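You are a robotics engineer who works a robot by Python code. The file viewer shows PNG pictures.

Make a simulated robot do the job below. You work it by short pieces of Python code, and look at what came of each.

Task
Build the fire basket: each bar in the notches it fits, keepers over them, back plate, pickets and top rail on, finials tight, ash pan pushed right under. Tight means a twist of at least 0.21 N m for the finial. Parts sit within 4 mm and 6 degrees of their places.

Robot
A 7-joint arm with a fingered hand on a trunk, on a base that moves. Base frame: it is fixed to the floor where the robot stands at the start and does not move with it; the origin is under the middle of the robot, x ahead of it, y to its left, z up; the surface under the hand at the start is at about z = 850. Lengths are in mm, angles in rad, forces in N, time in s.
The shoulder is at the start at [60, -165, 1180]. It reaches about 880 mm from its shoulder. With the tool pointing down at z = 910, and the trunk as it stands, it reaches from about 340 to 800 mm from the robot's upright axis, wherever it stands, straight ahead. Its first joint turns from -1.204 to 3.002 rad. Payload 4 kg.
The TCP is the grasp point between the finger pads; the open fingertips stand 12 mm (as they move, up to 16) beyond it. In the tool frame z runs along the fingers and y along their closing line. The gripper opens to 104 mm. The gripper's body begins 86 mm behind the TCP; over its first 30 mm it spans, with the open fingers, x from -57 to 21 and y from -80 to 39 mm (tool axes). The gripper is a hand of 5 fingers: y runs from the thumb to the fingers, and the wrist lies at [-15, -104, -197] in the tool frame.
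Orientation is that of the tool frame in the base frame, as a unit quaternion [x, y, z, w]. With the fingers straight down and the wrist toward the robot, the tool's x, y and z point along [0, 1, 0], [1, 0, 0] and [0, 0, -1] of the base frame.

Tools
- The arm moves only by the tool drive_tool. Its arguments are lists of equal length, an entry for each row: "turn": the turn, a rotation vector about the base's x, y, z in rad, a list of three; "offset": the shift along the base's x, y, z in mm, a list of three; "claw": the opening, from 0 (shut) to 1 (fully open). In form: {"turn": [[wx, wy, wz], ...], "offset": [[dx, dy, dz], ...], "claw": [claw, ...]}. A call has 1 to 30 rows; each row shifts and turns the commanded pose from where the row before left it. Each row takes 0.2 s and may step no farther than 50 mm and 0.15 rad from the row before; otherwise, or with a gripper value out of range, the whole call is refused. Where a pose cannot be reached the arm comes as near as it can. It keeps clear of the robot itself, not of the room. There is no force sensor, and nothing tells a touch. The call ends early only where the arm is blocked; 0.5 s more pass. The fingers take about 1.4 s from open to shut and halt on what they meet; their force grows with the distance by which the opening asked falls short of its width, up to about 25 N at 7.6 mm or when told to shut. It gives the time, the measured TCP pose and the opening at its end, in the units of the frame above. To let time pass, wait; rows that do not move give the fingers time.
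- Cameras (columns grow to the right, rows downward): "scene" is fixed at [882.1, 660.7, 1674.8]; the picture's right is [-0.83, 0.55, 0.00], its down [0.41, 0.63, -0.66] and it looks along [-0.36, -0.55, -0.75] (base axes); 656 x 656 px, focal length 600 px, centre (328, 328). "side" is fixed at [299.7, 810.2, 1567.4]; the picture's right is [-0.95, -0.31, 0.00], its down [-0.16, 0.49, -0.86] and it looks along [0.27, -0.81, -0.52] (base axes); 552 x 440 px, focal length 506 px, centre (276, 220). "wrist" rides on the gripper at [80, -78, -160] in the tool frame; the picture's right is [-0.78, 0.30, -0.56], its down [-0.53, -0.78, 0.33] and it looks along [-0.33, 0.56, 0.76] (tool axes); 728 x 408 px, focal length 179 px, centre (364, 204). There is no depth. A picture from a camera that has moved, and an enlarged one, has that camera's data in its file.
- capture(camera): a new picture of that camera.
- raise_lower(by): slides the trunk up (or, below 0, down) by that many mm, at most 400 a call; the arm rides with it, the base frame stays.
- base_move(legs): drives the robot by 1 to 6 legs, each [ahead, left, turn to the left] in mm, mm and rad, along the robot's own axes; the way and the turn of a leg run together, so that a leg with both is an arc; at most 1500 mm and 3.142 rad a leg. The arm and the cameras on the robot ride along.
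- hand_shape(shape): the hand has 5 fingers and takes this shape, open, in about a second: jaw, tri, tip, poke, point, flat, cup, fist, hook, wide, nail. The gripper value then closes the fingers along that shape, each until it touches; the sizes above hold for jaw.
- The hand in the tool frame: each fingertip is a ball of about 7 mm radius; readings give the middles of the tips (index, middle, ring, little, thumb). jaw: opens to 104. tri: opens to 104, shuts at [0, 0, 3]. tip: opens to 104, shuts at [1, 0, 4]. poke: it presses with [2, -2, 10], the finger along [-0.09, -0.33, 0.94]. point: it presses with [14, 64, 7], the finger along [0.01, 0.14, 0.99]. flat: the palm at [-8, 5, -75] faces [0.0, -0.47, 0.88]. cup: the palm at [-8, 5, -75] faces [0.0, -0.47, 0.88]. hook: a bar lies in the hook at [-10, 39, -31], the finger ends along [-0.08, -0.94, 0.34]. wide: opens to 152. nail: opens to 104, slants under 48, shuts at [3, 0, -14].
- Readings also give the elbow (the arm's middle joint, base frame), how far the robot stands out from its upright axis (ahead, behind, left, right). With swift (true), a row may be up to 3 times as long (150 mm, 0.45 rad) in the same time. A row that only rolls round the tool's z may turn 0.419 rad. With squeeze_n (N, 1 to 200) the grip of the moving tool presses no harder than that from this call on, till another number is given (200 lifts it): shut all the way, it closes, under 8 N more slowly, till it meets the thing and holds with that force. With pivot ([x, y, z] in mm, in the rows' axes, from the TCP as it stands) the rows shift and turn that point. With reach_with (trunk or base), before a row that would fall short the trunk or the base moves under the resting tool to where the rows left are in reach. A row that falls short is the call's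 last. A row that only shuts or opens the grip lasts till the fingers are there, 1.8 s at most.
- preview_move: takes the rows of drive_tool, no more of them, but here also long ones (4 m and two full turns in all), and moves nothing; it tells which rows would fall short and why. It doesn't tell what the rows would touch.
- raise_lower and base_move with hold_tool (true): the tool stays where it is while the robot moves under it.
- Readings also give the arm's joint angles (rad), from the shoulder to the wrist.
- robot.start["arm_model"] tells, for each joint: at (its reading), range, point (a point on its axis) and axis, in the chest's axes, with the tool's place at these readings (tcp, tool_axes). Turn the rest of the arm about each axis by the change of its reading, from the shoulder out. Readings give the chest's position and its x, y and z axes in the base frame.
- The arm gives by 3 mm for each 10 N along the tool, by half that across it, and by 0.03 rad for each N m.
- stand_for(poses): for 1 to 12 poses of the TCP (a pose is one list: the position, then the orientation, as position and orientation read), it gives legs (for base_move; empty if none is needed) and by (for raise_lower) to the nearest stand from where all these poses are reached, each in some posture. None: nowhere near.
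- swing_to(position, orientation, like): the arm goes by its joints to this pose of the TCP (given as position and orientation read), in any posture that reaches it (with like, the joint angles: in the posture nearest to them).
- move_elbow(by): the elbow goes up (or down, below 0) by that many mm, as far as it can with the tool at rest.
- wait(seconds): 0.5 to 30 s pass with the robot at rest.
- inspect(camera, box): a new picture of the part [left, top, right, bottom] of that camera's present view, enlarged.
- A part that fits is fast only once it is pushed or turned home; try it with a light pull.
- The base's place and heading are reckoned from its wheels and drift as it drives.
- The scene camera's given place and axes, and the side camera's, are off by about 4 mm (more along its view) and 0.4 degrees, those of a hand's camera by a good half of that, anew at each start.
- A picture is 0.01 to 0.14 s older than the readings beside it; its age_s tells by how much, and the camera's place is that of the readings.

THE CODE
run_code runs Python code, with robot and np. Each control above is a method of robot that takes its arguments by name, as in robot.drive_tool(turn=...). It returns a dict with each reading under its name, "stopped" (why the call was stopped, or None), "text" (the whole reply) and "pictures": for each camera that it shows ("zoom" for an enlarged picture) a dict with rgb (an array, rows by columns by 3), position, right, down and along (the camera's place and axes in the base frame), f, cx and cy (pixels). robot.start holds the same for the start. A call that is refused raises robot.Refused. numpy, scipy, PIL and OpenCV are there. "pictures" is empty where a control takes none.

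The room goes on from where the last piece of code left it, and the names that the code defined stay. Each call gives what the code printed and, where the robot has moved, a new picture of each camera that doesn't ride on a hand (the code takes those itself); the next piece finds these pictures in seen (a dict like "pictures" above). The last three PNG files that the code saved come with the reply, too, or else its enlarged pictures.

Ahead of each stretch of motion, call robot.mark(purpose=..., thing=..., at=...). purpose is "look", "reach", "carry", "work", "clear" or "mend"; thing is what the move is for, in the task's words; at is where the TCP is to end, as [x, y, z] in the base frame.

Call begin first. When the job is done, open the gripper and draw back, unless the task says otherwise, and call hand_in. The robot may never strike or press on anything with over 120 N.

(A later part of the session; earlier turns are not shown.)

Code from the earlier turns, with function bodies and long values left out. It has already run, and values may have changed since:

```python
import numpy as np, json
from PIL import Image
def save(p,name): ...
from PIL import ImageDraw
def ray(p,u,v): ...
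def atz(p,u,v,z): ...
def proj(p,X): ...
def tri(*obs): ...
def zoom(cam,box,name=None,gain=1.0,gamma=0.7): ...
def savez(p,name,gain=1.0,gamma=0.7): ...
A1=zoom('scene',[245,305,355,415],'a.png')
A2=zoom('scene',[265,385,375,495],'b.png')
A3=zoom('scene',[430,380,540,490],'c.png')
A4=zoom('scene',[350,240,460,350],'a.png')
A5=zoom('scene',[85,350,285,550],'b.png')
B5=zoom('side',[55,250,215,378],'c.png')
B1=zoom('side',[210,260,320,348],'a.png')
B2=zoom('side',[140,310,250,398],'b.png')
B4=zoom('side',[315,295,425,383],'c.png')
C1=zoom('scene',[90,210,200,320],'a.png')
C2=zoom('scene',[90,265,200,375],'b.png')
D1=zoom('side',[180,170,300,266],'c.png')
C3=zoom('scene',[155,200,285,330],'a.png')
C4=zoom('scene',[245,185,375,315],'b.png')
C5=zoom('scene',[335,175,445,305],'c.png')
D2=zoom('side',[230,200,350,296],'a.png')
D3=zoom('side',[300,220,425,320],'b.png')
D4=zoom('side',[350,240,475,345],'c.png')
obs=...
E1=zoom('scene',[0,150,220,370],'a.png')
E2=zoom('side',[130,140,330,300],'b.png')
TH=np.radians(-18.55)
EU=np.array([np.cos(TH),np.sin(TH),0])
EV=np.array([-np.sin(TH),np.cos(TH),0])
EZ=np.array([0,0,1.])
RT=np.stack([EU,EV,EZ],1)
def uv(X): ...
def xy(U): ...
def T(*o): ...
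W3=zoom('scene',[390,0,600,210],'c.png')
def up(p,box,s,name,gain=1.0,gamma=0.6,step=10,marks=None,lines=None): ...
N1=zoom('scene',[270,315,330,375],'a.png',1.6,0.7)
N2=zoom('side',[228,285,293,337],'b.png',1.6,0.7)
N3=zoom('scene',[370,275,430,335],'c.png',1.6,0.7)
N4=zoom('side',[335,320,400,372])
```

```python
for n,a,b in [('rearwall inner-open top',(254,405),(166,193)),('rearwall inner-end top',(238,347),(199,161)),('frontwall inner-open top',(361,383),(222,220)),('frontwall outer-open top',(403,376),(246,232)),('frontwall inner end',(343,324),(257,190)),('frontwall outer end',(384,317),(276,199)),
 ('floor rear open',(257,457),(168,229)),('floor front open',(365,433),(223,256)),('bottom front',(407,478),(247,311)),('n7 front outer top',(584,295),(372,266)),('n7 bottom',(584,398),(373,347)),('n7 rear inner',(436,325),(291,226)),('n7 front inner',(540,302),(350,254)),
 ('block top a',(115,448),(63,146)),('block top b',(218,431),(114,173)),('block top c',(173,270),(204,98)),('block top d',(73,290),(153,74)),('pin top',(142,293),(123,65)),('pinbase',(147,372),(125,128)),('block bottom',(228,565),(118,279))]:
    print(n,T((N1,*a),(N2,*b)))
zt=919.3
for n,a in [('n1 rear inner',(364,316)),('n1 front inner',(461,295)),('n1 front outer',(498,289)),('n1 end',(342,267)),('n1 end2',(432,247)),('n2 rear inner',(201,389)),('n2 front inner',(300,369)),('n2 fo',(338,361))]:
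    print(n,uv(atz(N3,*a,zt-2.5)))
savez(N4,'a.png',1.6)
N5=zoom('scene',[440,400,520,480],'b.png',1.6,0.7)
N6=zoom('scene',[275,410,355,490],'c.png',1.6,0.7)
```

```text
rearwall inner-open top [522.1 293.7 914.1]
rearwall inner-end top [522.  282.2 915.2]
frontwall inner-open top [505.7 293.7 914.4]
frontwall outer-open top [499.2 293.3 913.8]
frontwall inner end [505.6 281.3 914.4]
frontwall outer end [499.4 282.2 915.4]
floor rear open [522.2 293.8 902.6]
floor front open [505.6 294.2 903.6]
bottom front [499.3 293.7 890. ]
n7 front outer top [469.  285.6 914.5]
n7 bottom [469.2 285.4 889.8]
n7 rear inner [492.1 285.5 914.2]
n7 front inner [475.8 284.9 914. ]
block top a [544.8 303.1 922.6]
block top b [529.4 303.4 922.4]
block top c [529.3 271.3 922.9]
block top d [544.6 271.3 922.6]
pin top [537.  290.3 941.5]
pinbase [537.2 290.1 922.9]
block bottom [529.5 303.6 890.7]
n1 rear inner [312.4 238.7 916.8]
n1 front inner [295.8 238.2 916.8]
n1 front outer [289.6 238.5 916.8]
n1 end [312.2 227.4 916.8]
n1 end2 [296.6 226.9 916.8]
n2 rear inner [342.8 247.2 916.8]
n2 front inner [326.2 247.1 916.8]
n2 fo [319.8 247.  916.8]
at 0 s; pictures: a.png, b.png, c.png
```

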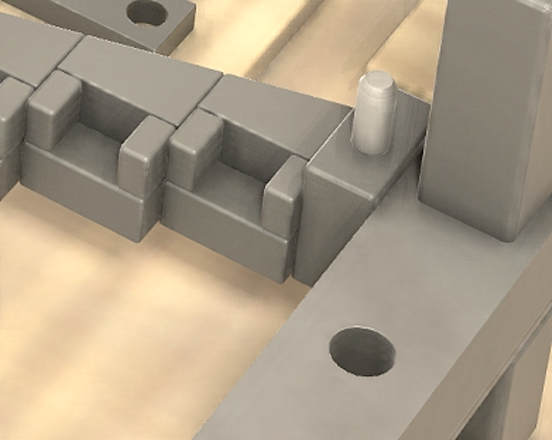

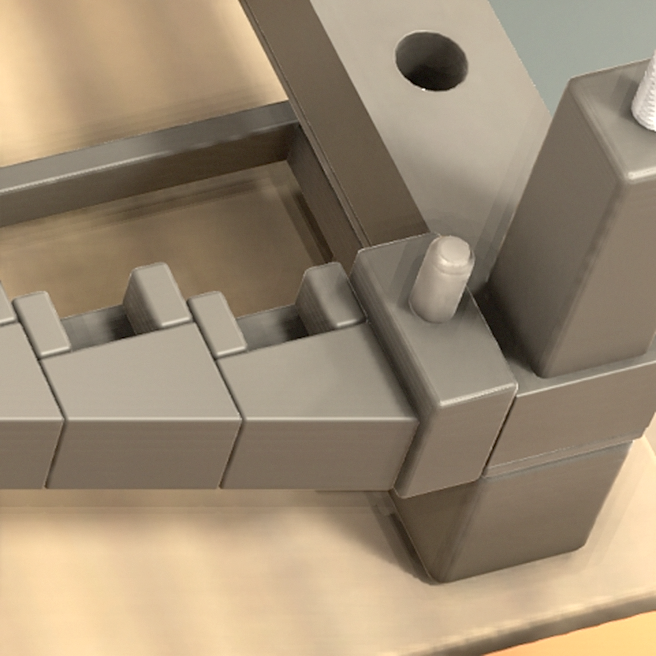

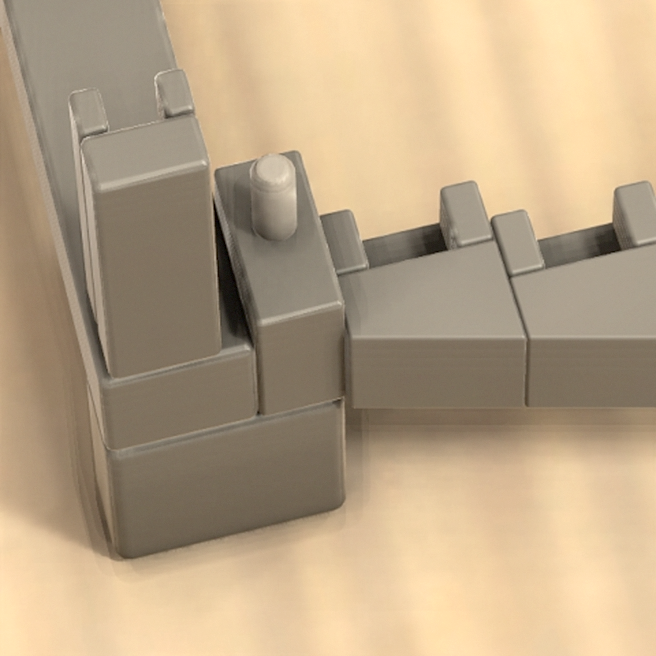

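```python
from scipy.spatial.transform import Rotation as Rot, Slerp
from scipy.optimize import least_squares
AM=robot.start['arm_model']
q_at=np.array(AM['at']);PT=np.array(AM['point']);AX=np.array(AM['axis']);AX/=np.linalg.norm(AX,axis=1)[:,None]
RNG=np.array(AM['range']);TCP0=np.array(AM['tcp']);R0=Rot.from_matrix(np.array(AM['tool_axes']).T).as_matrix()
def rod(a,t):
    K=np.array([[0,-a[2],a[1]],[a[2],0,-a[0]],[-a[1],a[0],0]]);return np.eye(3)+np.sin(t)*K+(1-np.cos(t))*K@K
def fk(q):
    R=np.eye(3);t=np.zeros(3);pts=[]
    for i in range(7):
        pts.append(R@PT[i]+t)
        Ri=rod(AX[i],q[i]-q_at[i]);ti=PT[i]-Ri@PT[i]
        t=R@ti+t;R=R@Ri
    return R@TCP0+t,R@R0,np.array(pts)
print(np.linalg.norm(PT[3]-PT[1]),np.linalg.norm(PT[5]-PT[3]),(PT[5]-TCP0)@R0,(PT[6]-TCP0)@R0,AX[6]@R0)
print(fk(np.zeros(7)))
def Rz(a): return Rot.from_rotvec([0,0,a]).as_matrix()
RSTD=np.array([[0,1,0],[1,0,0],[0,0,-1.]]).T
def Rtool(yaw=0,tx=0,ty=0):
    # yaw deg in the table frame; tx, ty: tilts about tool x and y
    return RT@Rz(np.radians(yaw))@RSTD@Rot.from_euler('XY',[tx,ty],degrees=True).as_matrix()
def quat(R): return Rot.from_matrix(R).as_quat()
def pose(U,R): return list(map(float,xy(U)))+list(map(float,quat(R)))
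P=[pose([824,-90,872],Rtool()),pose([803,141,940],Rtool()),pose([362,-13,875],Rtool()),pose([304,375,917],Rtool()),pose([514,375,917],Rtool()),pose([255,534,1020],Rtool()),pose([255,213,1020],Rtool()),pose([283,20,950],Rtool()),pose([255,375,1000],Rtool()),pose([498,154,862],Rtool(90)),pose([408,495,930],Rtool(75)),pose([408,255,930],Rtool(105))]
r=robot.stand_for(poses=P);print(r['text'])
```

```text
340.5391166958651 320.554909492898 [ -15.  -104.4 -197.2] [ -15.   -71.3 -153.3] [-0.   0.6  0.8]
(array([  24.5, -150. , -880.2]), array([[ 0. ,  0.8, -0.6],
       [ 1. , -0. , -0. ],
       [-0. , -0.6, -0.8]]), array([[  57.9,  -94.3,    0.1],
       [  57.9, -164.3,    0.2],
       [  58.1, -164.5, -101.8],
       [  78.6, -164.5, -339.7],
       [  58.8, -164.6, -442.1],
       [  59.3, -164.9, -659.7],
       [  59.4, -164.9, -714.8]]))
legs: [[75.0, 150.0, 0.0], [0.0, 0.0, 0.524]]
by: -300.0
at 0 s; pictures: scene, side
```

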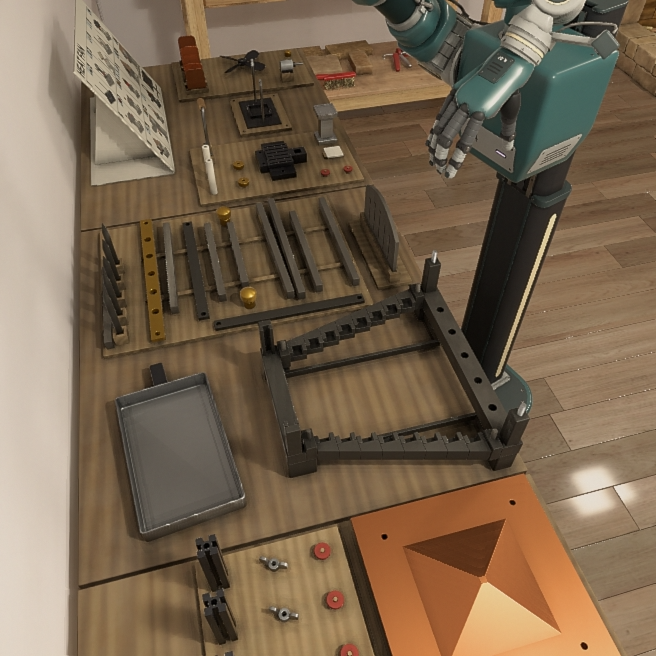

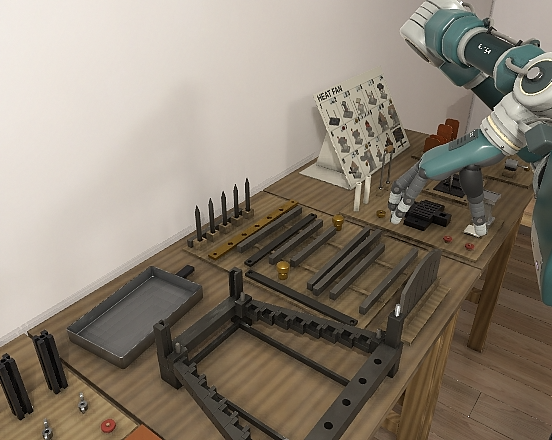

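```python
S0=robot.start['pictures']['scene']
for z in [950,1000,1050,1100]: print(z,atz(W3,398,568,z),atz(W3,560,478,z))
for z in [1150,1200,1250,1300]: print(z,atz(W3,512,240,z),atz(W3,240,90,z))
def swivel(pts):
    S=pts[1];W=pts[5];E=pts[3];n=(W-S)/np.linalg.norm(W-S)
    e=E-S-n*((E-S)@n); d=np.array([0,0,-1.]);d-=n*(d@n);d/=np.linalg.norm(d);s=np.cross(n,d)
    return np.degrees(np.arctan2(e@s,e@d))
def ik(p,R,q0,wreg=0.02,wlim=1.0):
    def f(q):
        P,Rq,pts=fk(q)
        m=np.maximum(0,0.35-np.minimum(q-RNG[:,0],RNG[:,1]-q))
        return np.r_[(P-p)*1.0,Rot.from_matrix(Rq@R.T).as_rotvec()*300,(q-q0)*wreg*10,m*wlim*3]
    s=least_squares(f,np.clip(q0,RNG[:,0]+1e-3,RNG[:,1]-1e-3),bounds=(RNG[:,0],RNG[:,1]),max_nfev=60)
    P,Rq,pts=fk(s.x)
    return s.x,np.linalg.norm(P-p),np.linalg.norm(Rot.from_matrix(Rq@R.T).as_rotvec()),pts
def tochest(st,X,R):
    # st: u,v,heading (deg, table frame), chest z
    Rb=RT@Rz(np.radians(st[2]));o=xy([st[0],st[1],st[3]])
    return Rb.T@(X-o),Rb.T@R
TESTS=[('b0',[824,-90,872],Rtool()),('pick1',[803,141,950],Rtool()),('pick5up',[803,-46,1010],Rtool()),('b7',[362,-13,875],Rtool()),('n1',[304,375,917],Rtool()),('n8',[514,375,917],Rtool()),('finL',[255,534,1020],Rtool()),('finR',[255,213,1020],Rtool()),('plate',[283,20,1000],Rtool()),('rail',[255,375,1050],Rtool()),('k2',[498,154,862],Rtool(90)),('kL',[408,495,930],Rtool(75)),('kR',[408,255,930],Rtool(105)),('k2-',[498,154,862],Rtool(-90)),('kL-',[408,495,930],Rtool(-105)),('kR-',[408,255,930],Rtool(-75)),('pan',[720,275,880],Rtool(90))]
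np.set_printoptions(precision=2,suppress=True,linewidth=200)
def ev(st):
    print('stand',st)
    for n,U,R in TESTS:
        p,Rc=tochest(st,xy(U),R); q,e,er,pts=ik(p,Rc,q_at)
        print('%8s'%n,q,'err %.1f %.3f'%(e,er),'elbow',pts[3].round(),'wrist',pts[5].round(),'d %.0f'%np.linalg.norm(pts[5]-pts[1]))
ev([0,200,20,1180]); ev([20,250,0,1180])
```

```text
950 [-17.    5.3 950. ] [-188.5   -9.3  950. ]
1000 [  45.    50.5 1000. ] [-114.7   36.9 1000. ]
1050 [ 107.    95.7 1050. ] [ -40.8   83.2 1050. ]
1100 [ 169.1  141.  1100. ] [  33.   129.4 1100. ]
1150 [ -66.   -15.1 1150. ] [ -75.5 -263.8 1150. ]
1200 [  24.4   49.3 1200. ] [  15.7 -175.7 1200. ]
1250 [ 114.7  113.7 1250. ] [ 107.   -87.6 1250. ]
1300 [ 205.  178. 1300.] [ 198.2    0.4 1300. ]
stand [0, 200, 20, 1180]
      b0 [ 1.38  0.9  -1.65  0.6   1.65 -0.71  0.06] err 0.0 0.000 elbow [ 280. -419.  -43.] wrist [ 572. -533. -111.] d 642
   pick1 [ 1.49  0.75 -1.53  1.04  1.1  -1.03  0.77] err 0.0 0.000 elbow [ 319. -382.  -19.] wrist [ 631. -308.  -33.] d 592
 pick5up [ 1.66  1.03 -1.63  0.97  1.39 -0.99  0.35] err 0.0 0.000 elbow [ 249. -446.   16.] wrist [ 567. -484.   27.] d 602
      b7 [ 0.28  2.   -1.17  2.51  0.11 -0.7   1.93] err 29.8 0.052 elbow [  31. -481.  121.] wrist [ 182. -334. -120.] d 243
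      n1 [ 1.82  0.05 -1.98  2.27  1.16 -1.66  2.6 ] err 0.0 0.000 elbow [ 390. -164.   77.] wrist [242.  82. -66.] d 315
      n8 [ 1.64  0.44 -1.85  1.87  0.92 -1.48  1.88] err 0.0 0.000 elbow [ 373. -292.   16.] wrist [440.  10. -66.] d 425
    finL [ 2.01 -0.31 -1.71  1.74  1.49 -1.69  2.35] err 0.0 0.000 elbow [346. -42. 133.] wrist [251. 248.  37.] d 457
    finR [ 2.05  0.29 -1.63  2.51  1.69 -1.82  2.53] err 64.3 0.157 elbow [ 353. -244.  151.] wrist [201.  23.  58.] d 243
   plate [ 1.98  2.22 -1.59  2.51  1.53 -1.49  0.6 ] err 96.8 0.239 elbow [-116. -447.  -77.] wrist [ 171. -374.   46.] d 243
    rail [ 2.19  0.04 -1.67  2.31  1.64 -1.66  2.55] err 0.0 0.000 elbow [ 336. -159.  196.] wrist [196.  99.  67.] d 305
      k2 [ 1.03  1.27 -1.3   1.89  1.8  -0.88 -0.81] err 0.0 0.000 elbow [ 164. -483.  -57.] wrist [ 431. -317. -121.] d 420
      kL [ 1.47  0.38 -1.62  1.83  1.11 -0.96  0.62] err 0.0 0.000 elbow [ 380. -271.  -32.] wrist [437.  43. -53.] d 435
      kR [ 1.31  1.09 -1.44  2.13  1.74 -0.98 -0.56] err 0.0 0.000 elbow [ 226. -457.  -42.] wrist [ 408. -193.  -53.] d 355
     k2- [ 1.38  0.75 -1.69  1.82  1.29 -2.01  3.  ] err 1.5 0.006 elbow [ 315. -381.  -53.] wrist [ 475. -112. -121.] d 438
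     kL- [ 1.89 -0.4  -2.46  0.88  2.54 -1.73  3.  ] err 22.3 0.095 elbow [355. -20.  82.] wrist [549. 202. -45.] d 614
     kR- [ 2.29 -0.02 -2.55  2.01  2.1  -1.19  3.  ] err 0.0 0.000 elbow [ 323. -146.  213.] wrist [396.  17. -53.] d 388
     pan [ 1.27  0.45 -1.12  0.61  1.76 -1.27 -1.22] err 0.0 0.000 elbow [ 361. -296.  -83.] wrist [ 681. -279. -103.] d 641
stand [20, 250, 0, 1180]
      b0 [ 1.37  0.34 -1.23  0.12  1.46 -0.77 -0.31] err 12.8 0.026 elbow [ 380. -260.  -57.] wrist [ 683. -349. -111.] d 661
   pick1 [ 1.52  0.33 -1.57  0.81  1.2  -0.96  0.6 ] err 0.0 0.000 elbow [ 386. -254.  -17.] wrist [ 679. -124.  -33.] d 623
 pick5up [ 1.57  0.54 -1.43  0.65  1.39 -1.01  0.12] err 0.0 0.000 elbow [ 359. -323.    3.] wrist [ 679. -311.   27.] d 638
      b7 [ 1.01  1.68 -1.55  2.51  0.51 -0.9   1.24] err 3.3 0.006 elbow [  44. -504.    9.] wrist [ 241. -281. -109.] d 243
      n1 [ 1.76 -0.13 -1.9   2.3   1.07 -1.68  2.48] err 0.0 0.000 elbow [ 387. -101.   57.] wrist [180. 110. -66.] d 307
      n8 [ 1.44  0.19 -1.63  1.83  0.78 -1.57  1.66] err 0.0 0.000 elbow [ 392. -210.  -46.] wrist [390. 110. -66.] d 435
    finL [ 2.03 -0.4  -1.57  1.9   1.43 -1.63  2.3 ] err 25.3 0.063 elbow [331. -13. 136.] wrist [153. 238.  47.] d 416
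    finR [ 2.    0.24 -1.55  2.51  1.58 -1.76  2.26] err 66.9 0.165 elbow [ 362. -224.  140.] wrist [185.  32.  64.] d 243
   plate [ 1.7   1.85 -1.51  2.51  1.48 -1.24  0.66] err 72.5 0.180 elbow [ -17. -496.   -9.] wrist [ 243. -316.   38.] d 243
    rail [ 2.25 -0.11 -1.55  2.35  1.61 -1.56  2.46] err 0.0 0.000 elbow [ 318. -106.  212.] wrist [131. 110.  67.] d 292
      k2 [ 1.1   0.91 -1.3   1.75  1.76 -1.07 -0.89] err 0.0 0.000 elbow [ 260. -420.  -98.] wrist [ 493. -200. -121.] d 453
      kL [ 1.58  0.09 -1.74  1.79  1.22 -0.82  0.55] err 0.0 0.000 elbow [ 398. -175.    2.] wrist [375. 140. -53.] d 443
      kR [ 1.2   0.76 -1.29  2.03  1.72 -1.17 -0.67] err 0.0 0.000 elbow [ 302. -384.  -89.] wrist [429. -92. -53.] d 382
     k2- [ 1.72  0.33 -2.13  1.74  1.51 -1.68  2.95] err 0.0 0.000 elbow [ 383. -258.   39.] wrist [ 463.    8. -121.] d 457
     kL- [ 1.77 -0.4  -1.98  1.04  2.08 -1.81  3.  ] err 56.9 0.213 elbow [359. -15.  54.] wrist [449. 280. -35.] d 593
     kR- [ 1.62  0.21 -1.77  1.94  1.49 -2.01  3.  ] err 11.7 0.044 elbow [ 395. -214.   12.] wrist [362.  98. -51.] d 405
     pan [ 1.41 -0.07 -1.53  0.12  2.15 -1.32 -1.51] err 6.1 0.015 elbow [ 392. -122.  -52.] wrist [ 706.  -80. -102.] d 661
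at 0 s; pictures: none, as the robot has not moved
```

```python
WOFF=np.array([-15,-104.4,-197.2])
TE=[('b0',[824,-90,872],Rtool()),('b0n',[826,150,872],Rtool(0,0,0)),('pick1',[803,141,950],Rtool()),('pick5',[803,-46,950],Rtool()),('b7',[362,-13,875],Rtool()),('b7up',[362,100,1000],Rtool()),('n1',[304,375,917],Rtool()),('n1up',[304,375,960],Rtool()),('n8',[514,375,917],Rtool()),('finL',[255,534,1020],Rtool(60)),('finR',[255,213,1020],Rtool(60)),('plate',[283,20,1000],Rtool()),('rail',[255,375,1070],Rtool()),('pickA',[255,270,1030],Rtool(60))]
res=[]
for u in range(-100,61,20):
  for v in range(0,361,30):
    for h in range(-10,71,10):
      for z in range(1180,1416,40):
        st=[u,v,h,z];m=[]
        for n,U,R in TE:
            p,Rc=tochest(st,xy(U)+R@WOFF,R);d=np.linalg.norm(p-PT[1])
            dc=np.linalg.norm(np.maximum(0,np.abs(p-[0,0,100])-[110,100,230]))
            m.append(min(650-d,d-260,dc-70))
        res.append((min(m),st,TE[int(np.argmin(m))][0]))
res.sort(key=lambda a:-a[0])
for r_ in res[:15]:print(r_)
```

```text
(np.float64(-37.703030722866856), [60, 0, 20, 1380], 'b0n')
(np.float64(-41.725446361948116), [60, 0, 30, 1380], 'plate')
(np.float64(-42.064078383745965), [40, 0, 30, 1380], 'plate')
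(np.float64(-44.57984891566048), [20, 0, 30, 1380], 'b0n')
(np.float64(-44.95131270371891), [40, 30, 20, 1380], 'plate')
(np.float64(-46.631721196588956), [60, 30, 20, 1380], 'plate')
(np.float64(-50.464410215535906), [60, 60, 10, 1380], 'plate')
(np.float64(-51.67247462255614), [0, 30, 30, 1380], 'plate')
(np.float64(-52.14127027143252), [60, 0, 40, 1380], 'plate')
(np.float64(-52.53536633680622), [0, 0, 40, 1380], 'plate')
(np.float64(-53.144318142904126), [60, 30, 10, 1380], 'b0n')
(np.float64(-53.82908008531422), [40, 0, 20, 1380], 'b0n')
(np.float64(-54.207161389784574), [40, 0, 40, 1380], 'plate')
(np.float64(-54.33976241838414), [20, 0, 40, 1380], 'plate')
(np.float64(-54.55130739288862), [20, 0, 20, 1340], 'plate')
at 0 s; pictures: none, as the robot has not moved
```

```python
res=[]
ZS=np.arange(1100,1416,35)
for u in range(-100,61,20):
  for v in range(0,361,30):
    for h in range(-10,71,10):
        st=[u,v,h,0];m=[];zz=[]
        for n,U,R in TE:
            p,Rc=tochest(st,xy(U)+R@WOFF,R);p=p[None]-ZS[:,None]*EZ
            d=np.linalg.norm(p-PT[1],axis=1)
            dc=np.linalg.norm(np.maximum(0,np.abs(p-[0,0,100])-[110,100,230]),axis=1)
            mm=np.minimum(np.minimum(650-d,d-260),dc-70);m.append(mm.max());zz.append(ZS[mm.argmax()])
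        res.append((round(min(m)),st,TE[int(np.argmin(m))][0],np.round(m).astype(int),np.array(zz)))
res.sort(key=lambda a:-a[0])
for r_ in res[:15]:print(r_)
```

```text
(6, [60, 0, 10, 0], 'b0n', array([ 73,   6,  31,  89, 121,  63, 135, 135,  74,  58,  23,  10, 138,  33]), array([1100, 1100, 1135, 1135, 1415, 1415, 1100, 1170, 1100, 1205, 1415, 1415, 1275, 1415]))
(0, [20, 0, 20, 0], 'b0n', array([ 59,   0,  25,  77, 121,  74, 150, 150,  82,  73,  62,   3, 155,  75]), array([1100, 1100, 1135, 1135, 1415, 1415, 1100, 1170, 1100, 1205, 1415, 1415, 1275, 1415]))
(0, [40, 0, 20, 0], 'plate', array([ 79,  18,  43,  97, 115,  67, 153, 153,  92,  75,  46,   0, 155,  58]), array([1100, 1100, 1135, 1135, 1415, 1415, 1100, 1170, 1100, 1205, 1415, 1415, 1275, 1415]))
(-1, [60, 0, 20, 0], 'plate', array([ 99,  36,  61, 117, 109,  61, 154, 154, 101,  77,  32,  -1, 155,  42]), array([1100, 1100, 1135, 1135, 1415, 1415, 1100, 1170, 1100, 1205, 1415, 1415, 1275, 1415]))
(-2, [40, 30, 10, 0], 'plate', array([ 55,   0,  26,  74, 119,  68, 153, 153,  91,  85,  33,  -2, 144,  36]), array([1100, 1100, 1135, 1135, 1415, 1415, 1100, 1100, 1100, 1205, 1415, 1415, 1415, 1415]))
(-6, [60, 30, 10, 0], 'plate', array([ 75,  19,  44,  93, 113,  59, 148, 148, 100,  88,  19,  -6, 143,  20]), array([1100, 1100, 1135, 1135, 1415, 1415, 1100, 1100, 1100, 1205, 1415, 1415, 1415, 1415]))
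(-7, [0, 30, 20, 0], 'b0n', array([ 40,  -7,  18,  60, 121,  64, 167, 167,  97,  99,  54,  -7, 145,  83]), array([1100, 1100, 1135, 1135, 1415, 1415, 1100, 1100, 1100, 1205, 1415, 1415, 1415, 1415]))
(-8, [0, 0, 30, 0], 'plate', array([ 62,  10,  35,  81, 115,  60, 172, 172, 101,  94,  54,  -8, 172,  92]), array([1100, 1100, 1135, 1135, 1415, 1415, 1100, 1170, 1100, 1205, 1415, 1415, 1240, 1415]))
(-9, [-20, 0, 30, 0], 'b0n', array([ 42,  -9,  17,  61, 122,  69, 168, 169,  91,  91,  59,  -3, 175,  97]), array([1100, 1100, 1135, 1135, 1415, 1415, 1100, 1170, 1100, 1205, 1415, 1415, 1275, 1415]))
(-9, [60, 60, 0, 0], 'plate', array([ 48,   0,  25,  68, 118,  54, 139, 140, 101, 101,  12,  -9, 131,   5]), array([1100, 1100, 1135, 1135, 1415, 1415, 1310, 1345, 1100, 1205, 1415, 1415, 1415, 1415]))
(-11, [20, 0, 30, 0], 'plate', array([ 82,  28,  53, 101, 109,  53, 174, 174, 111,  97,  49, -11, 164,  87]), array([1100, 1100, 1135, 1135, 1415, 1415, 1100, 1170, 1100, 1205, 1415, 1415, 1170, 1415]))
(-11, [20, 30, 20, 0], 'plate', array([ 60,  12,  37,  80, 114,  56, 157, 157, 108, 103,  48, -11, 138,  66]), array([1100, 1100, 1135, 1135, 1415, 1415, 1100, 1100, 1100, 1205, 1415, 1415, 1415, 1415]))
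(-11, [20, 60, 10, 0], 'plate', array([ 35,  -7,  18,  56, 120,  59, 143, 141, 105, 111,  45, -11, 118,  47]), array([1100, 1100, 1135, 1135, 1415, 1415, 1310, 1345, 1100, 1205, 1415, 1415, 1415, 1415]))
(-12, [40, 0, 10, 0], 'b0n', array([ 53, -12,  13,  70, 128,  78, 133, 133,  65,  55,  37,  14, 138,  46]), array([1100, 1100, 1135, 1135, 1415, 1415, 1100, 1170, 1100, 1205, 1415, 1415, 1275, 1415]))
(-12, [40, 0, 30, 0], 'plate', array([102,  46,  72, 121, 104,  47, 176, 176, 120,  99,  45, -12, 158,  71]), array([1100, 1100, 1135, 1135, 1415, 1415, 1100, 1170, 1100, 1205, 1415, 1415, 1135, 1415]))
at 0 s; pictures: none, as the robot has not moved
```

```python
W4=zoom('wrist',[170,95,295,195],'a.png',1.2)
W5=zoom('wrist',[235,175,360,275],'b.png',1.2)
W6=zoom('wrist',[290,95,415,195],'c.png',1.2)
```

```text
at 0 s; pictures: a.png, b.png, c.png
```

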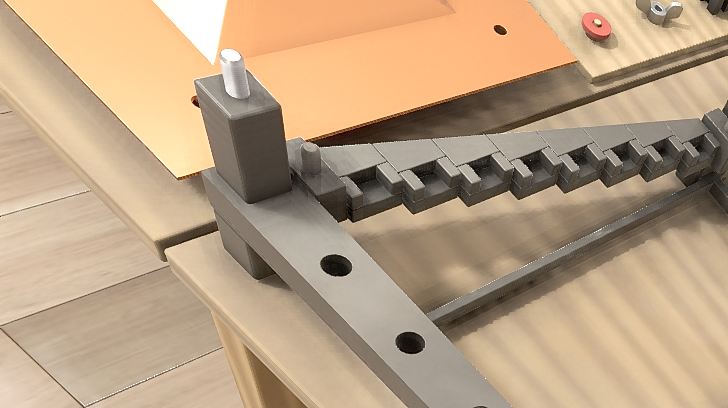

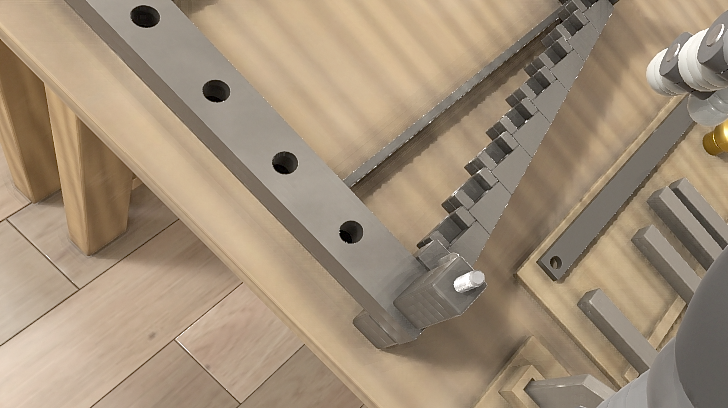

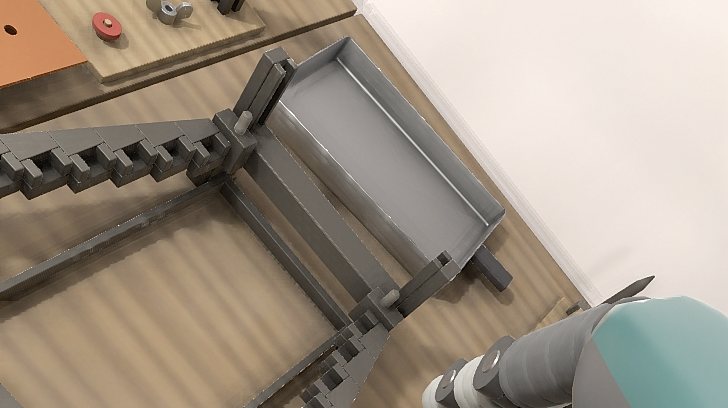

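```python
def tips(r):
    R=Rot.from_quat(r['orientation']).as_matrix(); return np.array(r['position'])+np.array(r['fingertips'])@R.T
tp=tips(robot.start)
def ring(p,X,rad,n=24):
    o=np.array(p['position']);d=X-o;d/=np.linalg.norm(d);a=np.cross(d,EZ+[0.01,0,0]);a/=np.linalg.norm(a);b=np.cross(d,a)
    P=[X+rad*(np.cos(t)*a+np.sin(t)*b) for t in np.linspace(0,2*np.pi,n+1)]
    return [(P[i],P[i+1],(255,0,0)) for i in range(0,n,2)]
H1=zoom('scene',[420,110,530,200]);H2=zoom('side',[380,165,500,255]);H3=zoom('wrist',[300,170,460,320])
for p,n in [(H1,'a.png'),(H2,'b.png'),(H3,'c.png')]:
    h,w_=p['rgb'].shape[:2]
    up(p,(0,0,w_,h),1,n,gamma=0.8,step=0,lines=sum([ring(p,t,7) for t in tp],[])); print(proj(p,tp))
```

```text
[[204.61 448.83]
 [151.33 420.66]
 [111.19 372.05]
 [ 85.88 272.17]
 [542.73 282.33]]
[[ 67.1  274.44]
 [ 68.18 250.73]
 [ 78.03 215.76]
 [ 95.08 145.2 ]
 [455.13 322.  ]]
[[334.02  69.35]
 [361.3   87.63]
 [392.35 104.34]
 [443.47 111.26]
 [250.95 346.16]]
at 0 s; pictures: a.png, b.png, c.png
```

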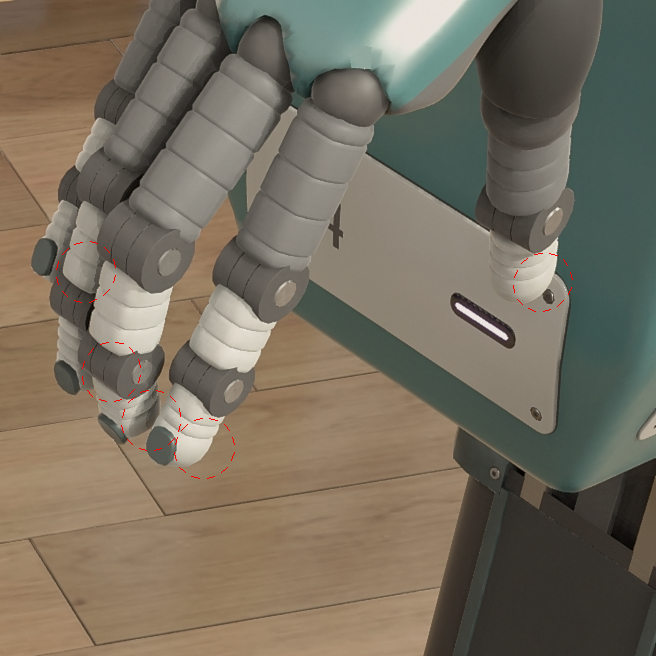

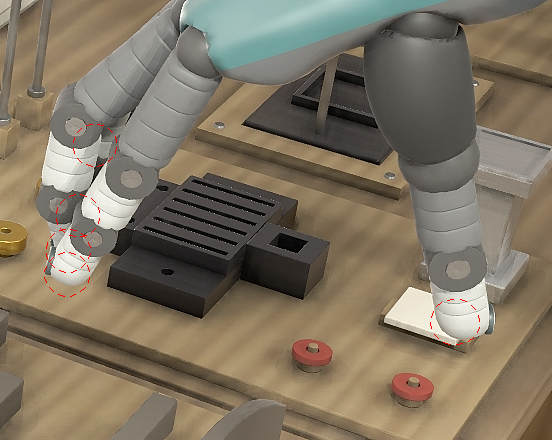

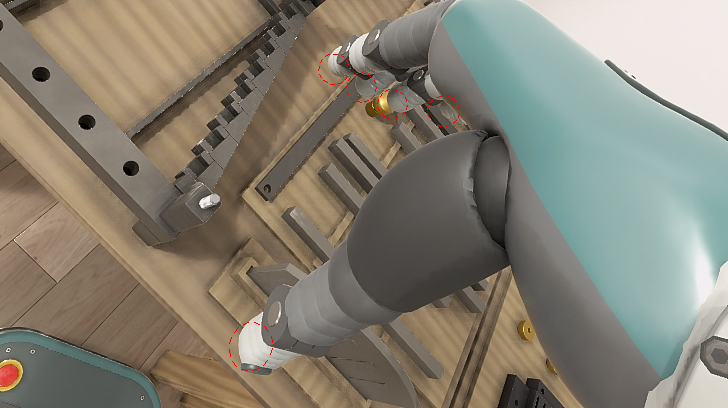

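```python
A6=zoom('scene',[430,300,540,410],'a.png'); B6=zoom('side',[270,348,385,440],'b.png'); A7=zoom('scene',[300,490,410,600],'c.png')
```

```text
at 0 s; pictures: a.png, b.png, c.png
```

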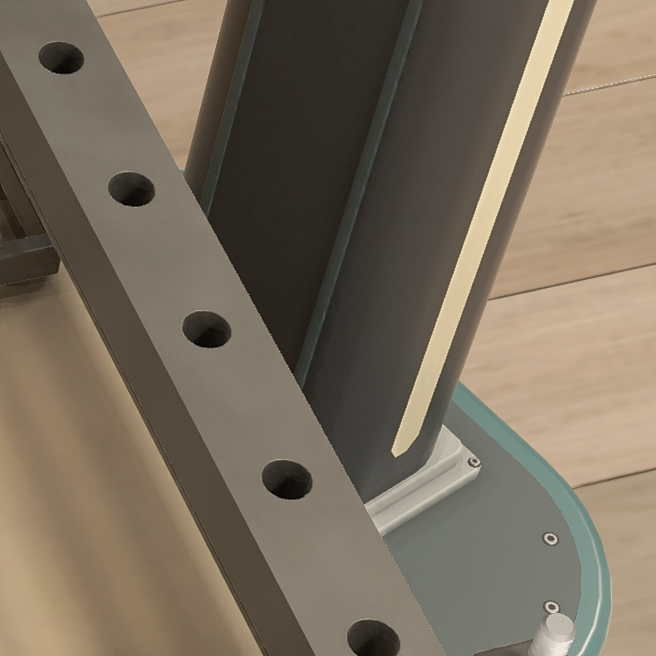

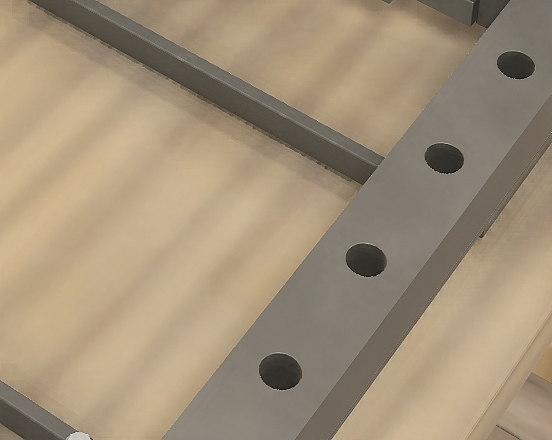

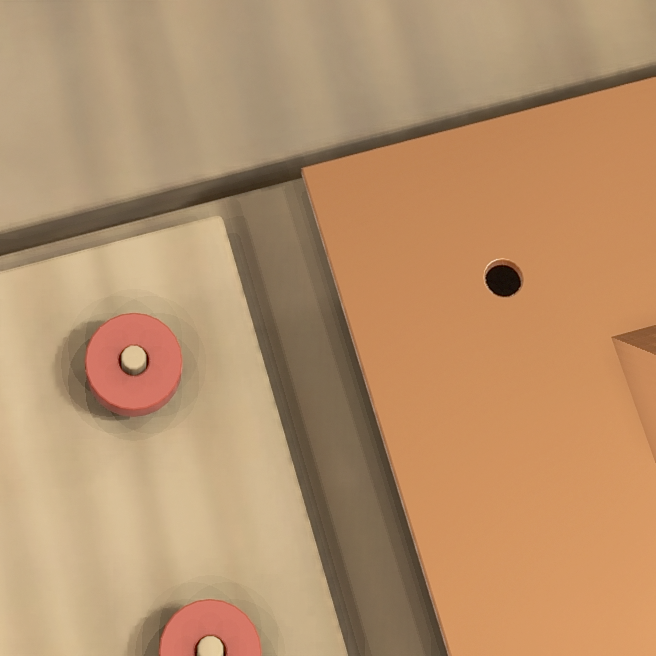

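```python
def camof(p):
    o=np.array(p['position'])
    if np.linalg.norm(o-[882.1,660.7,1674.8])<30: return 0
    if np.linalg.norm(o-[299.7,810.2,1567.4])<30: return 1
    return 2
CAL=np.zeros((3,6))
def corr(p,cal=None,S=None):
    cal=CAL if cal is None else cal
    if p.get('corr'): return p
    k=camof(p);c=cal[k]
    R=np.stack([p['right'],p['down'],p['along']],1).astype(float)
    U_,_,V_=np.linalg.svd(R);R=U_@V_
    o=np.array(p['position'],float)+R@c[:3];R=R@Rot.from_rotvec(c[3:]*1e-3).as_matrix()
    if k==2 and S is not None: o=S[0]@o+S[1];R=S[0]@R
    q=dict(p);q.update(position=o,right=R[:,0],down=R[:,1],along=R[:,2],corr=True);return q
OB={
'BR':[(A1,227,221),(B1,163,165),(N1,142,293),(N2,123,65),(W6,396,294)],
'BL':[(A2,258,272),(B2,189,172),(N6,272,167),(W6,247,116)],
'FR':[(A4,407,262),(B4,323,173),(N3,529,97),(N4,379,80)],
'FL':[(A3,387,299),(N5,452,249),(W4,310,148)],
'SR':[(A4,507,68),(B4,417,50),(W5,477,278)],
'SL':[(A3,559,147),(A6,559,624),(W4,231,55)],
'h1':[(A4,538,415),(B4,313,333),(A6,61,57),(B6,516,65),(W5,351,232),(N4,362,351)],
'h2':[(A4,608,547),(A6,131,189),(B6,444,158),(W5,285,163)],
'h3':[(A6,207,329),(B6,366,260),(W5,216,91)],
'h4':[(A6,287,480),(B6,280,371),(W5,145,17),(W4,410,343)],
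'h5':[(A3,373,163),(N5,432,61),(W4,336,265)],
'k2f':[(A4,55,342),(B4,187,132),(C4,576,567),(D4,23,341),(W5,555,262)],
'k2b':[(C3,321,624),(D2,94,332),(B1,203,63)],
'k1n':[(C3,244,574),(D2,89,282),(D1,319,419)],
'k1f':[(C3,163,122),(D2,379,69)],
'rn':[(C2,403,408),(D1,161,385)],'rf':[(C1,333,77),(D1,517,147)],
'c4':[(A5,186,601),(B5,41,270),(W6,347,36)],'c1':[(A5,101,160),(B5,332,55),(W6,505,209)],
'roof':[(A7,503,277),(W4,500,30),(W6,10,30)],'red':[(A7,134,358),(W4,598,21),(W6,108,21)],
}
for i,(a,b) in enumerate(zip([(389,605),(377,488),(365,378),(354,274),(343,176)],[(232,337),(295,296),(354,256),(411,218),(464,182)])): OB['r%d'%i]=[(C1,*a),(D1,*b)]
for i,(a,b) in enumerate(zip([(86,495),(83,383),(80,278),(77,178),(73,83)],[(78,164),(140,129),(198,97),(254,66),(308,36)])): OB['p%d'%i]=[(C1,*a),(D1,*b)]
OB['p0'].append((W6,654,277))
for k,(P_,Q_,a,b) in obs.items():
    for j in range(4): OB[k+'_%d'%j]=[(P_,*a[j]),(Q_,*b[j])]
GR=[['BR','BL','FR','FL'],['SR','SL'],['h1','h2','h3','h4','h5'],['k2f','k2b'],['k1n','k1f','rn','rf']+['r%d'%i for i in range(5)],['p%d'%i for i in range(5)],[k+'_%d'%j for k in obs for j in range(4)]]
KN=[(tp[0],[(H1,183,437),(H2,71,262),(H3,343,65)]),(tp[4],[(H1,521,272),(H2,461,312),(H3,257,347)])]
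def BA(verbose=True):
    names=list(OB);X0=np.array([tri(*[(corr(o[0]),o[1],o[2]) for o in OB[n]])[0] for n in names])
    def f(x,det=False):
        cal=x[:18].reshape(3,6);X=dict(zip(names,x[18:].reshape(-1,3)));r=[];cache={}
        def C(p):
            if id(p) not in cache: cache[id(p)]=corr(p,cal)
            return cache[id(p)]
        for n in names:
            for p,u,v in OB[n]:
                e=(proj(C(p),X[n])-[u,v])/1.5; r+=list(e)
                if det and np.abs(e).max()>1.5: print(n,camof(p),e*1.5)
        for g in GR:
            z=np.array([X[n][2] for n in g]);r+=list((z-z.mean())/0.3)
        for P,os_ in KN:
            for p,u,v in os_:
                c=C(p);dd=np.linalg.norm(P-c['position']);e=(proj(c,P)-[u,v])*dd/p['f'];r+=list(e/1.2)
                if det: print('kn',camof(p),e)
        r+=list((cal/np.array([[3,3,5,5,5,5],[3,3,5,5,5,5],[1.7,1.7,2.5,3,3,3]])).ravel())
        return np.array(r)
    s=least_squares(f,np.r_[CAL.ravel(),X0.ravel()],loss='soft_l1')
    if verbose:f(s.x,True)
    return s.x[:18].reshape(3,6),dict(zip(names,s.x[18:].reshape(-1,3)))
CAL,XP=BA();print(CAL)
for n in XP:
    if '_' not in n: print(n,uv(XP[n]))
```

```text
kn 0 [0.13 0.02]
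kn 1 [0.51 1.07]
kn 2 [-1.01  0.56]
kn 0 [ 0.09 -0.28]
kn 1 [0.29 0.57]
kn 2 [ 1.11 -1.09]
[[ 1.52  0.59 -1.01 -2.85  3.75  0.29]
 [ 0.25  2.23  1.72 -1.56 -1.99 -2.57]
 [-3.03  0.92  1.17 -1.98 -0.09  0.56]]
BR [533.16 296.52 942.12]
BL [533.14 465.76 941.94]
FR [277.43 228.03 942.  ]
FL [277.33 533.82 942.09]
SR [ 253.54  222.35 1006.52]
SL [ 253.53  540.21 1006.62]
h1 [253.32 277.23 920.59]
h2 [253.4  329.26 920.53]
h3 [253.19 381.26 920.58]
h4 [253.32 433.21 920.54]
h5 [253.28 485.3  920.61]
k2f [362.18 163.57 866.76]
k2b [626.97 161.84 866.75]
k1n [650.39 136.76 873.04]
k1f [ 650.48 -128.22  873.01]
rn [734.39 163.04 873.04]
rf [ 734.3  -154.53  873.02]
c4 [781.76 527.47 881.48]
c1 [807.79 294.43 882.74]
roof [465.26 616.01 879.47]
red [550.3  609.6  872.49]
r0 [734.39 108.07 873.03]
r1 [734.2   56.17 873.01]
r2 [734.32   4.28 873.02]
r3 [734.25 -47.84 873.01]
r4 [734.44 -99.68 873.01]
p0 [797.25 148.5  976.55]
p1 [797.14 102.64 976.58]
p2 [797.07  57.21 976.59]
p3 [797.03  11.32 976.59]
p4 [797.29 -35.02 976.56]
at 0 s; pictures: none, as the robot has not moved
```

```python
def T(*o):
    X,e=tri(*[(corr(p),u,v) for p,u,v in o]); return uv(X)
def Z(p,u,v,z): return uv(atz(corr(p),u,v,z))
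np.set_printoptions(precision=1,suppress=True,linewidth=200)
BAR={}
for k in obs:
    X=np.array([uv(XP[k+'_%d'%j]) for j in range(4)]);n=X[:2].mean(0);f_=X[2:].mean(0);d=n-f_
    BAR[k]=dict(c=(n+f_)/2,L=np.linalg.norm(d),yaw=np.degrees(np.arctan2(-d[0],d[1])))
    print(k,n,f_,BAR[k],np.linalg.norm(X[0]-X[1]).round(1))
print('b0',T((C2,83,462),(D1,34,320)),T((C2,128,455),(D1,51,328)),Z(C1,72,338,877),Z(D1,287,175,877),'bottom',T((C2,145,495),(D1,54,357)))
print('b7 bottom',T((C4,576,503),(D3,285,419)))
print('holder1 corners',T((C2,136,432),(D1,61,324)),T((C2,219,420),(D1,94,340)),T((C2,216,364),(D1,123,319)),T((C2,236,466),(D1,97,368)))
print('tray corner',T((C2,80,545),(D1,10,364)))
print('back corner',T((E1,241,241),(E2,362,139)))
print('leg',T((A2,147,555),(B2,106,343)),T((A2,310,518),(B2,190,398)))
for n,a,b in [('rearwall inner-open top',(254,405),(166,193)),('rearwall inner-end top',(238,347),(199,161)),('frontwall inner-open top',(361,383),(222,220)),('frontwall outer-open top',(403,376),(246,232)),('frontwall inner end',(343,324),(257,190)),('frontwall outer end',(384,317),(276,199)),
 ('floor rear open',(257,457),(168,229)),('floor front open',(365,433),(223,256)),('bottom front',(407,478),(247,311)),('n7 rear inner',(436,325),(291,226)),('n7 front inner',(540,302),(350,254)),
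 ('block top a',(115,448),(63,146)),('block top b',(218,431),(114,173)),('block top c',(173,270),(204,98)),('block top d',(73,290),(153,74))]:
    print(n,T((N1,*a),(N2,*b)))
for n,a,b in [('n1 rear inner',(364,316),(191,150)),('n1 front inner',(461,295),(264,190)),('n1 end',(342,267),(224,120)),('n1 end2',(432,247),(294,155))]: print(n,T((N3,*a),(N4,*b)))
print('fin',T((C3,471,475),(D2,244,305)),T((C3,347,62),(D2,496,87)))
print('plate',T((C5,357,342),(D4,231,223)),T((C5,375,339),(D4,244,229)),T((C5,207,54),(D4,386,38)))
```

```text
b1 [698.9 116.  884. ] [ 692.4 -130.3  884. ] {'c': array([695.7,  -7.2, 884. ]), 'L': np.float64(246.4322043520588), 'yaw': np.float64(-1.5132992529733384)} 13.7
b2 [610.1 108.  884. ] [ 610.  -107.4  884. ] {'c': array([610.1,   0.3, 884. ]), 'L': np.float64(215.37068200914482), 'yaw': np.float64(-0.027688615137587712)} 13.3
b3 [564.3  85.4 884. ] [563.8 -97.3 884. ] {'c': array([564.1,  -5.9, 884. ]), 'L': np.float64(182.62725823125237), 'yaw': np.float64(-0.13720770077943753)} 13.2
b4 [486.6 132.  884. ] [ 494.3 -146.3  884. ] {'c': array([490.4,  -7.1, 884. ]), 'L': np.float64(278.33737524255866), 'yaw': np.float64(1.575887108822274)} 12.4
b5 [466.6 139.5 884. ] [ 466.  -155.3  884. ] {'c': array([466.3,  -7.9, 884. ]), 'L': np.float64(294.75429295425783), 'yaw': np.float64(-0.11462255379271163)} 12.7
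b6 [430.9 128.9 884. ] [ 430.4 -101.7  884. ] {'c': array([430.7,  13.6, 884. ]), 'L': np.float64(230.6054138014239), 'yaw': np.float64(-0.11847188019076486)} 12.8
b7 [359.  130.9 884. ] [ 358.6 -131.3  884. ] {'c': array([358.8,  -0.2, 884. ]), 'L': np.float64(262.21104341664005), 'yaw': np.float64(-0.07770352727536553)} 12.8
b0 [825.  164.8 878.2] [812.4 164.8 877.9] [824.7 -34.9 877. ] [819.3 -37.9 877. ] bottom [812.3 164.8 859.3]
b7 bottom [352.  130.2 865.2]
holder1 corners [809.3 159.5 879.8] [786.1 158.8 878.1] [785.7 137.3 879.9] [785.9 159.6 859.5]
tray corner [832.1 177.6 855.1]
back corner [ 872.1 -187.6  852.7]
leg [568.4 484.6 851.6] [526.3 484.4 851.6]
rearwall inner-open top [518.3 300.2 915.5]
rearwall inner-end top [518.2 288.9 916.7]
frontwall inner-open top [502.  300.3 916. ]
frontwall outer-open top [495.4 299.9 915.4]
frontwall inner end [501.9 288.1 916. ]
frontwall outer end [495.7 288.9 917. ]
floor rear open [518.4 300.3 904.1]
floor front open [501.8 300.8 905.2]
bottom front [495.5 300.3 891.8]
n7 rear inner [488.4 292.3 915.9]
n7 front inner [472.1 291.7 915.9]
block top a [540.9 309.3 923.8]
block top b [525.6 309.7 923.7]
block top c [525.4 278.  924.4]
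block top d [540.7 278.  924. ]
n1 rear inner [309.1 245.7 917.7]
n1 front inner [292.  244.5 916.1]
n1 end [308.2 233.1 916.6]
n1 end2 [292.1 231.5 915.1]
fin [563.8 123.1 888.6] [ 571.7 -127.2  889.5]
plate [284.5 126.5 953. ] [277.9 127.2 953.4] [284.7 -55.3 953.7]
at 0 s; pictures: none, as the robot has not moved
```

```python
np.set_printoptions(precision=2,suppress=True,linewidth=200)
TESTS=[('b3',[564,-6,881],Rtool()),('b0drag',[818,-28,885],Rtool(0,0,40)),('b0drag-',[818,-28,885],Rtool(0,0,-40)),('b0',[818,-80,875],Rtool()),('pick1',[797,148,950],Rtool(22)),('pick1up',[797,148,990],Rtool(22)),('b7',[359,0,881],Rtool()),('b6',[431,14,881],Rtool()),('b6up',[431,100,980],Rtool()),('n1',[300,381,921],Rtool()),('n8',[510,381,921],Rtool()),('finL',[253,540,1020],Rtool(60)),('finR',[253,222,1020],Rtool(60)),('hole5',[253,485,990],Rtool(22)),('hole1',[253,277,990],Rtool(22)),('plate',[281,36,960],Rtool()),('rail',[253,381,1000],Rtool()),('k2',[495,162,866],Rtool(90)),('kL',[405,500,930],Rtool(75)),('kR',[405,262,930],Rtool(105)),('kR-',[405,262,930],Rtool(-75)),('k1',[650,4,872],Rtool())]
ev([0,0,18.55,1180]);ev([0,0,18.55,1300])
print(Rtool(0,0,40)[:,2]@RT)
SD=robot.start['pictures']['side']
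print('board',T((E1,272,105),(E2,464,91)),Z(E1,521,71,853),T((S0,77,8),(SD,316,94)),T((S0,174,170),(SD,349,190)))
```

```text
stand [0, 0, 18.55, 1180]
      b3 [ 1.55  0.95 -1.88  2.02  0.74 -1.25  1.63] err 0.0 0.000 elbow [ 271. -429.   -9.] wrist [ 429. -166. -102.] d 385
  b0drag [ 1.12  0.7  -1.08  0.77  1.7  -0.64  0.3 ] err 0.0 0.000 elbow [ 306. -370. -110.] wrist [ 624. -385. -154.] d 626
 b0drag- [ 1.41  0.06 -2.05  0.22  1.06 -1.1   0.58] err 0.1 0.000 elbow [ 393. -168.  -62.] wrist [ 704. -144. -134.] d 660
      b0 [ 1.42  0.66 -1.66  0.85  1.19 -0.83  0.72] err 0.0 0.000 elbow [ 335. -357.  -42.] wrist [ 646. -317. -108.] d 617
   pick1 [ 1.51  0.24 -1.53  0.59  1.3  -0.92  0.37] err 0.0 0.000 elbow [ 392. -226.  -20.] wrist [ 699. -134.  -33.] d 643
 pick1up [ 1.56  0.24 -1.49  0.6   1.29 -0.99  0.36] err 0.0 0.000 elbow [ 393. -227.   -2.] wrist [ 699. -134.    7.] d 642
      b7 [ 1.17  0.84 -1.67  2.51  0.53 -1.84  1.94] err 20.5 0.035 elbow [ 281. -403.  -96.] wrist [ 259.  -84. -109.] d 243
      b6 [ 1.69  0.82 -2.12  2.4   0.68 -1.48  2.08] err 0.0 0.000 elbow [ 302. -401.   20.] wrist [ 309. -105. -102.] d 278
    b6up [ 1.85  0.58 -1.86  2.28  1.08 -1.6   2.05] err 0.0 0.000 elbow [ 343. -334.   76.] wrist [337. -23.  -3.] d 312
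      n1 [ 1.61 -0.38 -1.78  1.48  1.1  -1.73  2.19] err 0.0 0.000 elbow [367. -21.   7.] wrist [302. 285. -62.] d 515
      n8 [ 1.47 -0.19 -1.63  1.07  0.85 -1.52  1.63] err 0.0 0.000 elbow [386. -80. -35.] wrist [501. 218. -62.] d 588
    finL [ 1.68 -0.4  -1.57  1.28  1.12 -1.14  1.08] err 30.0 0.068 elbow [361. -13.  34.] wrist [347. 307.  32.] d 554
    finR [ 1.87  0.27 -1.64  2.37  1.12 -1.28  1.52] err 0.0 0.000 elbow [ 377. -235.   96.] wrist [242.  50.  37.] d 285
   hole5 [ 1.6  -0.4  -1.57  1.42  0.96 -1.59  1.74] err 37.1 0.092 elbow [363. -13.   8.] wrist [302. 302.   7.] d 526
   hole1 [ 1.84 -0.11 -1.69  2.09  1.18 -1.66  2.15] err 0.0 0.000 elbow [ 382. -107.   86.] wrist [225. 161.   7.] d 366
   plate [ 1.81  0.28 -1.84  2.51  1.28 -1.83  2.55] err 45.0 0.109 elbow [ 382. -240.   73.] wrist [217.  17. -23.] d 243
    rail [ 1.66 -0.4  -1.57  1.56  1.14 -1.93  2.19] err 6.1 0.015 elbow [362. -13.  28.] wrist [260. 291.  18.] d 498
      k2 [ 1.19  0.69 -1.41  1.71  1.46 -0.91 -0.31] err 0.0 0.000 elbow [ 314. -367.  -98.] wrist [ 502. -108. -117.] d 463
      kL [ 1.46 -0.3  -1.59  0.94  1.28 -0.9   0.33] err 0.0 0.000 elbow [375. -46. -35.] wrist [498. 250. -53.] d 606
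      kR [ 1.36  0.43 -1.47  1.73  1.54 -0.99 -0.26] err 0.0 0.000 elbow [ 369. -288.  -63.] wrist [476.  14. -53.] d 458
     kR- [ 1.92 -0.32 -2.2   1.24  2.06 -1.68  2.94] err 0.0 0.000 elbow [360. -41.  97.] wrist [459. 225. -53.] d 561
      k1 [ 1.44  0.85 -1.72  1.68  0.8  -1.15  1.4 ] err 0.0 0.000 elbow [ 295. -406.  -34.] wrist [ 514. -184. -111.] d 470
stand [0, 0, 18.55, 1300]
      b3 [ 1.43  0.81 -2.1   1.84  0.52 -1.06  1.86] err 0.0 0.000 elbow [ 300. -400.  -44.] wrist [ 429. -166. -222.] d 432
  b0drag [ 1.1   0.39 -1.21  0.13  2.36 -0.63 -0.42] err 3.7 0.007 elbow [ 347. -277. -140.] wrist [ 620. -382. -272.] d 661
 b0drag- [ 1.2   0.03 -1.85  0.12  0.78 -0.93  0.71] err 24.3 0.050 elbow [ 374. -157. -126.] wrist [ 671. -150. -245.] d 661
      b0 [ 1.24  0.48 -1.73  0.5   1.32 -0.58  0.6 ] err 0.0 0.000 elbow [ 351. -303. -104.] wrist [ 646. -317. -228.] d 649
   pick1 [ 1.34  0.07 -1.58  0.24  1.44 -0.7   0.17] err 0.1 0.000 elbow [ 389. -168.  -79.] wrist [ 699. -134. -153.] d 660
 pick1up [ 1.37  0.17 -1.48  0.45  1.25 -0.8   0.31] err 0.0 0.000 elbow [ 390. -203.  -63.] wrist [ 699. -134. -113.] d 652
      b7 [ 1.27  0.73 -2.22  2.35  0.25 -1.6   2.28] err 0.0 0.000 elbow [ 306. -379.  -90.] wrist [ 237.  -95. -222.] d 293
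      b6 [ 1.4   0.73 -2.22  2.18  0.37 -1.39  2.19] err 0.0 0.000 elbow [ 316. -379.  -56.] wrist [ 309. -105. -222.] d 341
    b6up [ 1.63  0.51 -2.07  2.2   0.76 -1.51  2.19] err 0.0 0.000 elbow [ 364. -314.   10.] wrist [ 337.  -23. -123.] d 336
      n1 [ 1.16 -0.35 -1.79  1.34  0.65 -1.74  2.08] err 0.0 0.000 elbow [ 343.  -28. -127.] wrist [ 302.  285. -182.] d 542
      n8 [ 1.21 -0.24 -1.63  0.89  0.62 -1.37  1.63] err 0.0 0.000 elbow [ 362.  -63. -115.] wrist [ 501.  218. -182.] d 613
    finL [ 1.27 -0.4  -1.57  1.24  0.73 -1.15  1.03] err 29.8 0.067 elbow [350. -13. -89.] wrist [346. 307. -88.] d 560
    finR [ 1.56  0.23 -1.88  2.34  0.68 -1.3   1.58] err 0.0 0.000 elbow [ 393. -224.  -10.] wrist [242.  50. -83.] d 294
   hole5 [ 1.12 -0.4  -1.57  1.35  0.48 -1.61  1.62] err 34.5 0.085 elbow [ 332.  -13. -133.] wrist [ 297.  305. -116.] d 539
   hole1 [ 1.5  -0.13 -1.9   2.03  0.83 -1.69  2.18] err 0.0 0.000 elbow [ 391. -100.  -29.] wrist [ 225.  161. -113.] d 382
   plate [ 1.46  0.3  -2.23  2.51  0.66 -1.87  2.68] err 14.6 0.025 elbow [ 384. -249.  -47.] wrist [ 183.  -22. -152.] d 243
    rail [ 1.15 -0.4  -1.61  1.49  0.61 -2.01  2.04] err 1.9 0.005 elbow [ 336.  -13. -125.] wrist [ 258.  297. -103.] d 513
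      k2 [ 1.13  0.62 -1.65  1.52  1.5  -0.62 -0.45] err 0.0 0.000 elbow [ 319. -345. -123.] wrist [ 502. -108. -237.] d 506
      kL [ 1.21 -0.36 -1.6   0.75  1.13 -0.76  0.22] err 0.0 0.000 elbow [ 349.  -27. -111.] wrist [ 498.  250. -173.] d 628
      kR [ 1.18  0.4  -1.58  1.61  1.43 -0.82 -0.37] err 0.0 0.000 elbow [ 355. -278. -121.] wrist [ 476.   14. -173.] d 486
     kR- [ 1.43 -0.25 -1.98  1.09  1.53 -1.82  3.  ] err 0.1 0.000 elbow [378. -61. -52.] wrist [ 459.  225. -173.] d 585
      k1 [ 1.37  0.72 -1.98  1.49  0.66 -0.91  1.63] err 0.0 0.000 elbow [ 319. -374.  -62.] wrist [ 514. -184. -231.] d 511
[-0.    0.64 -0.77]
board [ 849.19 -349.05  854.31] [ 659.37 -349.09  853.  ] [ 764.3  -314.69 1188.51] [ 659.57 -344.82  859.99]
at 0 s; pictures: none, as the robot has not moved
```

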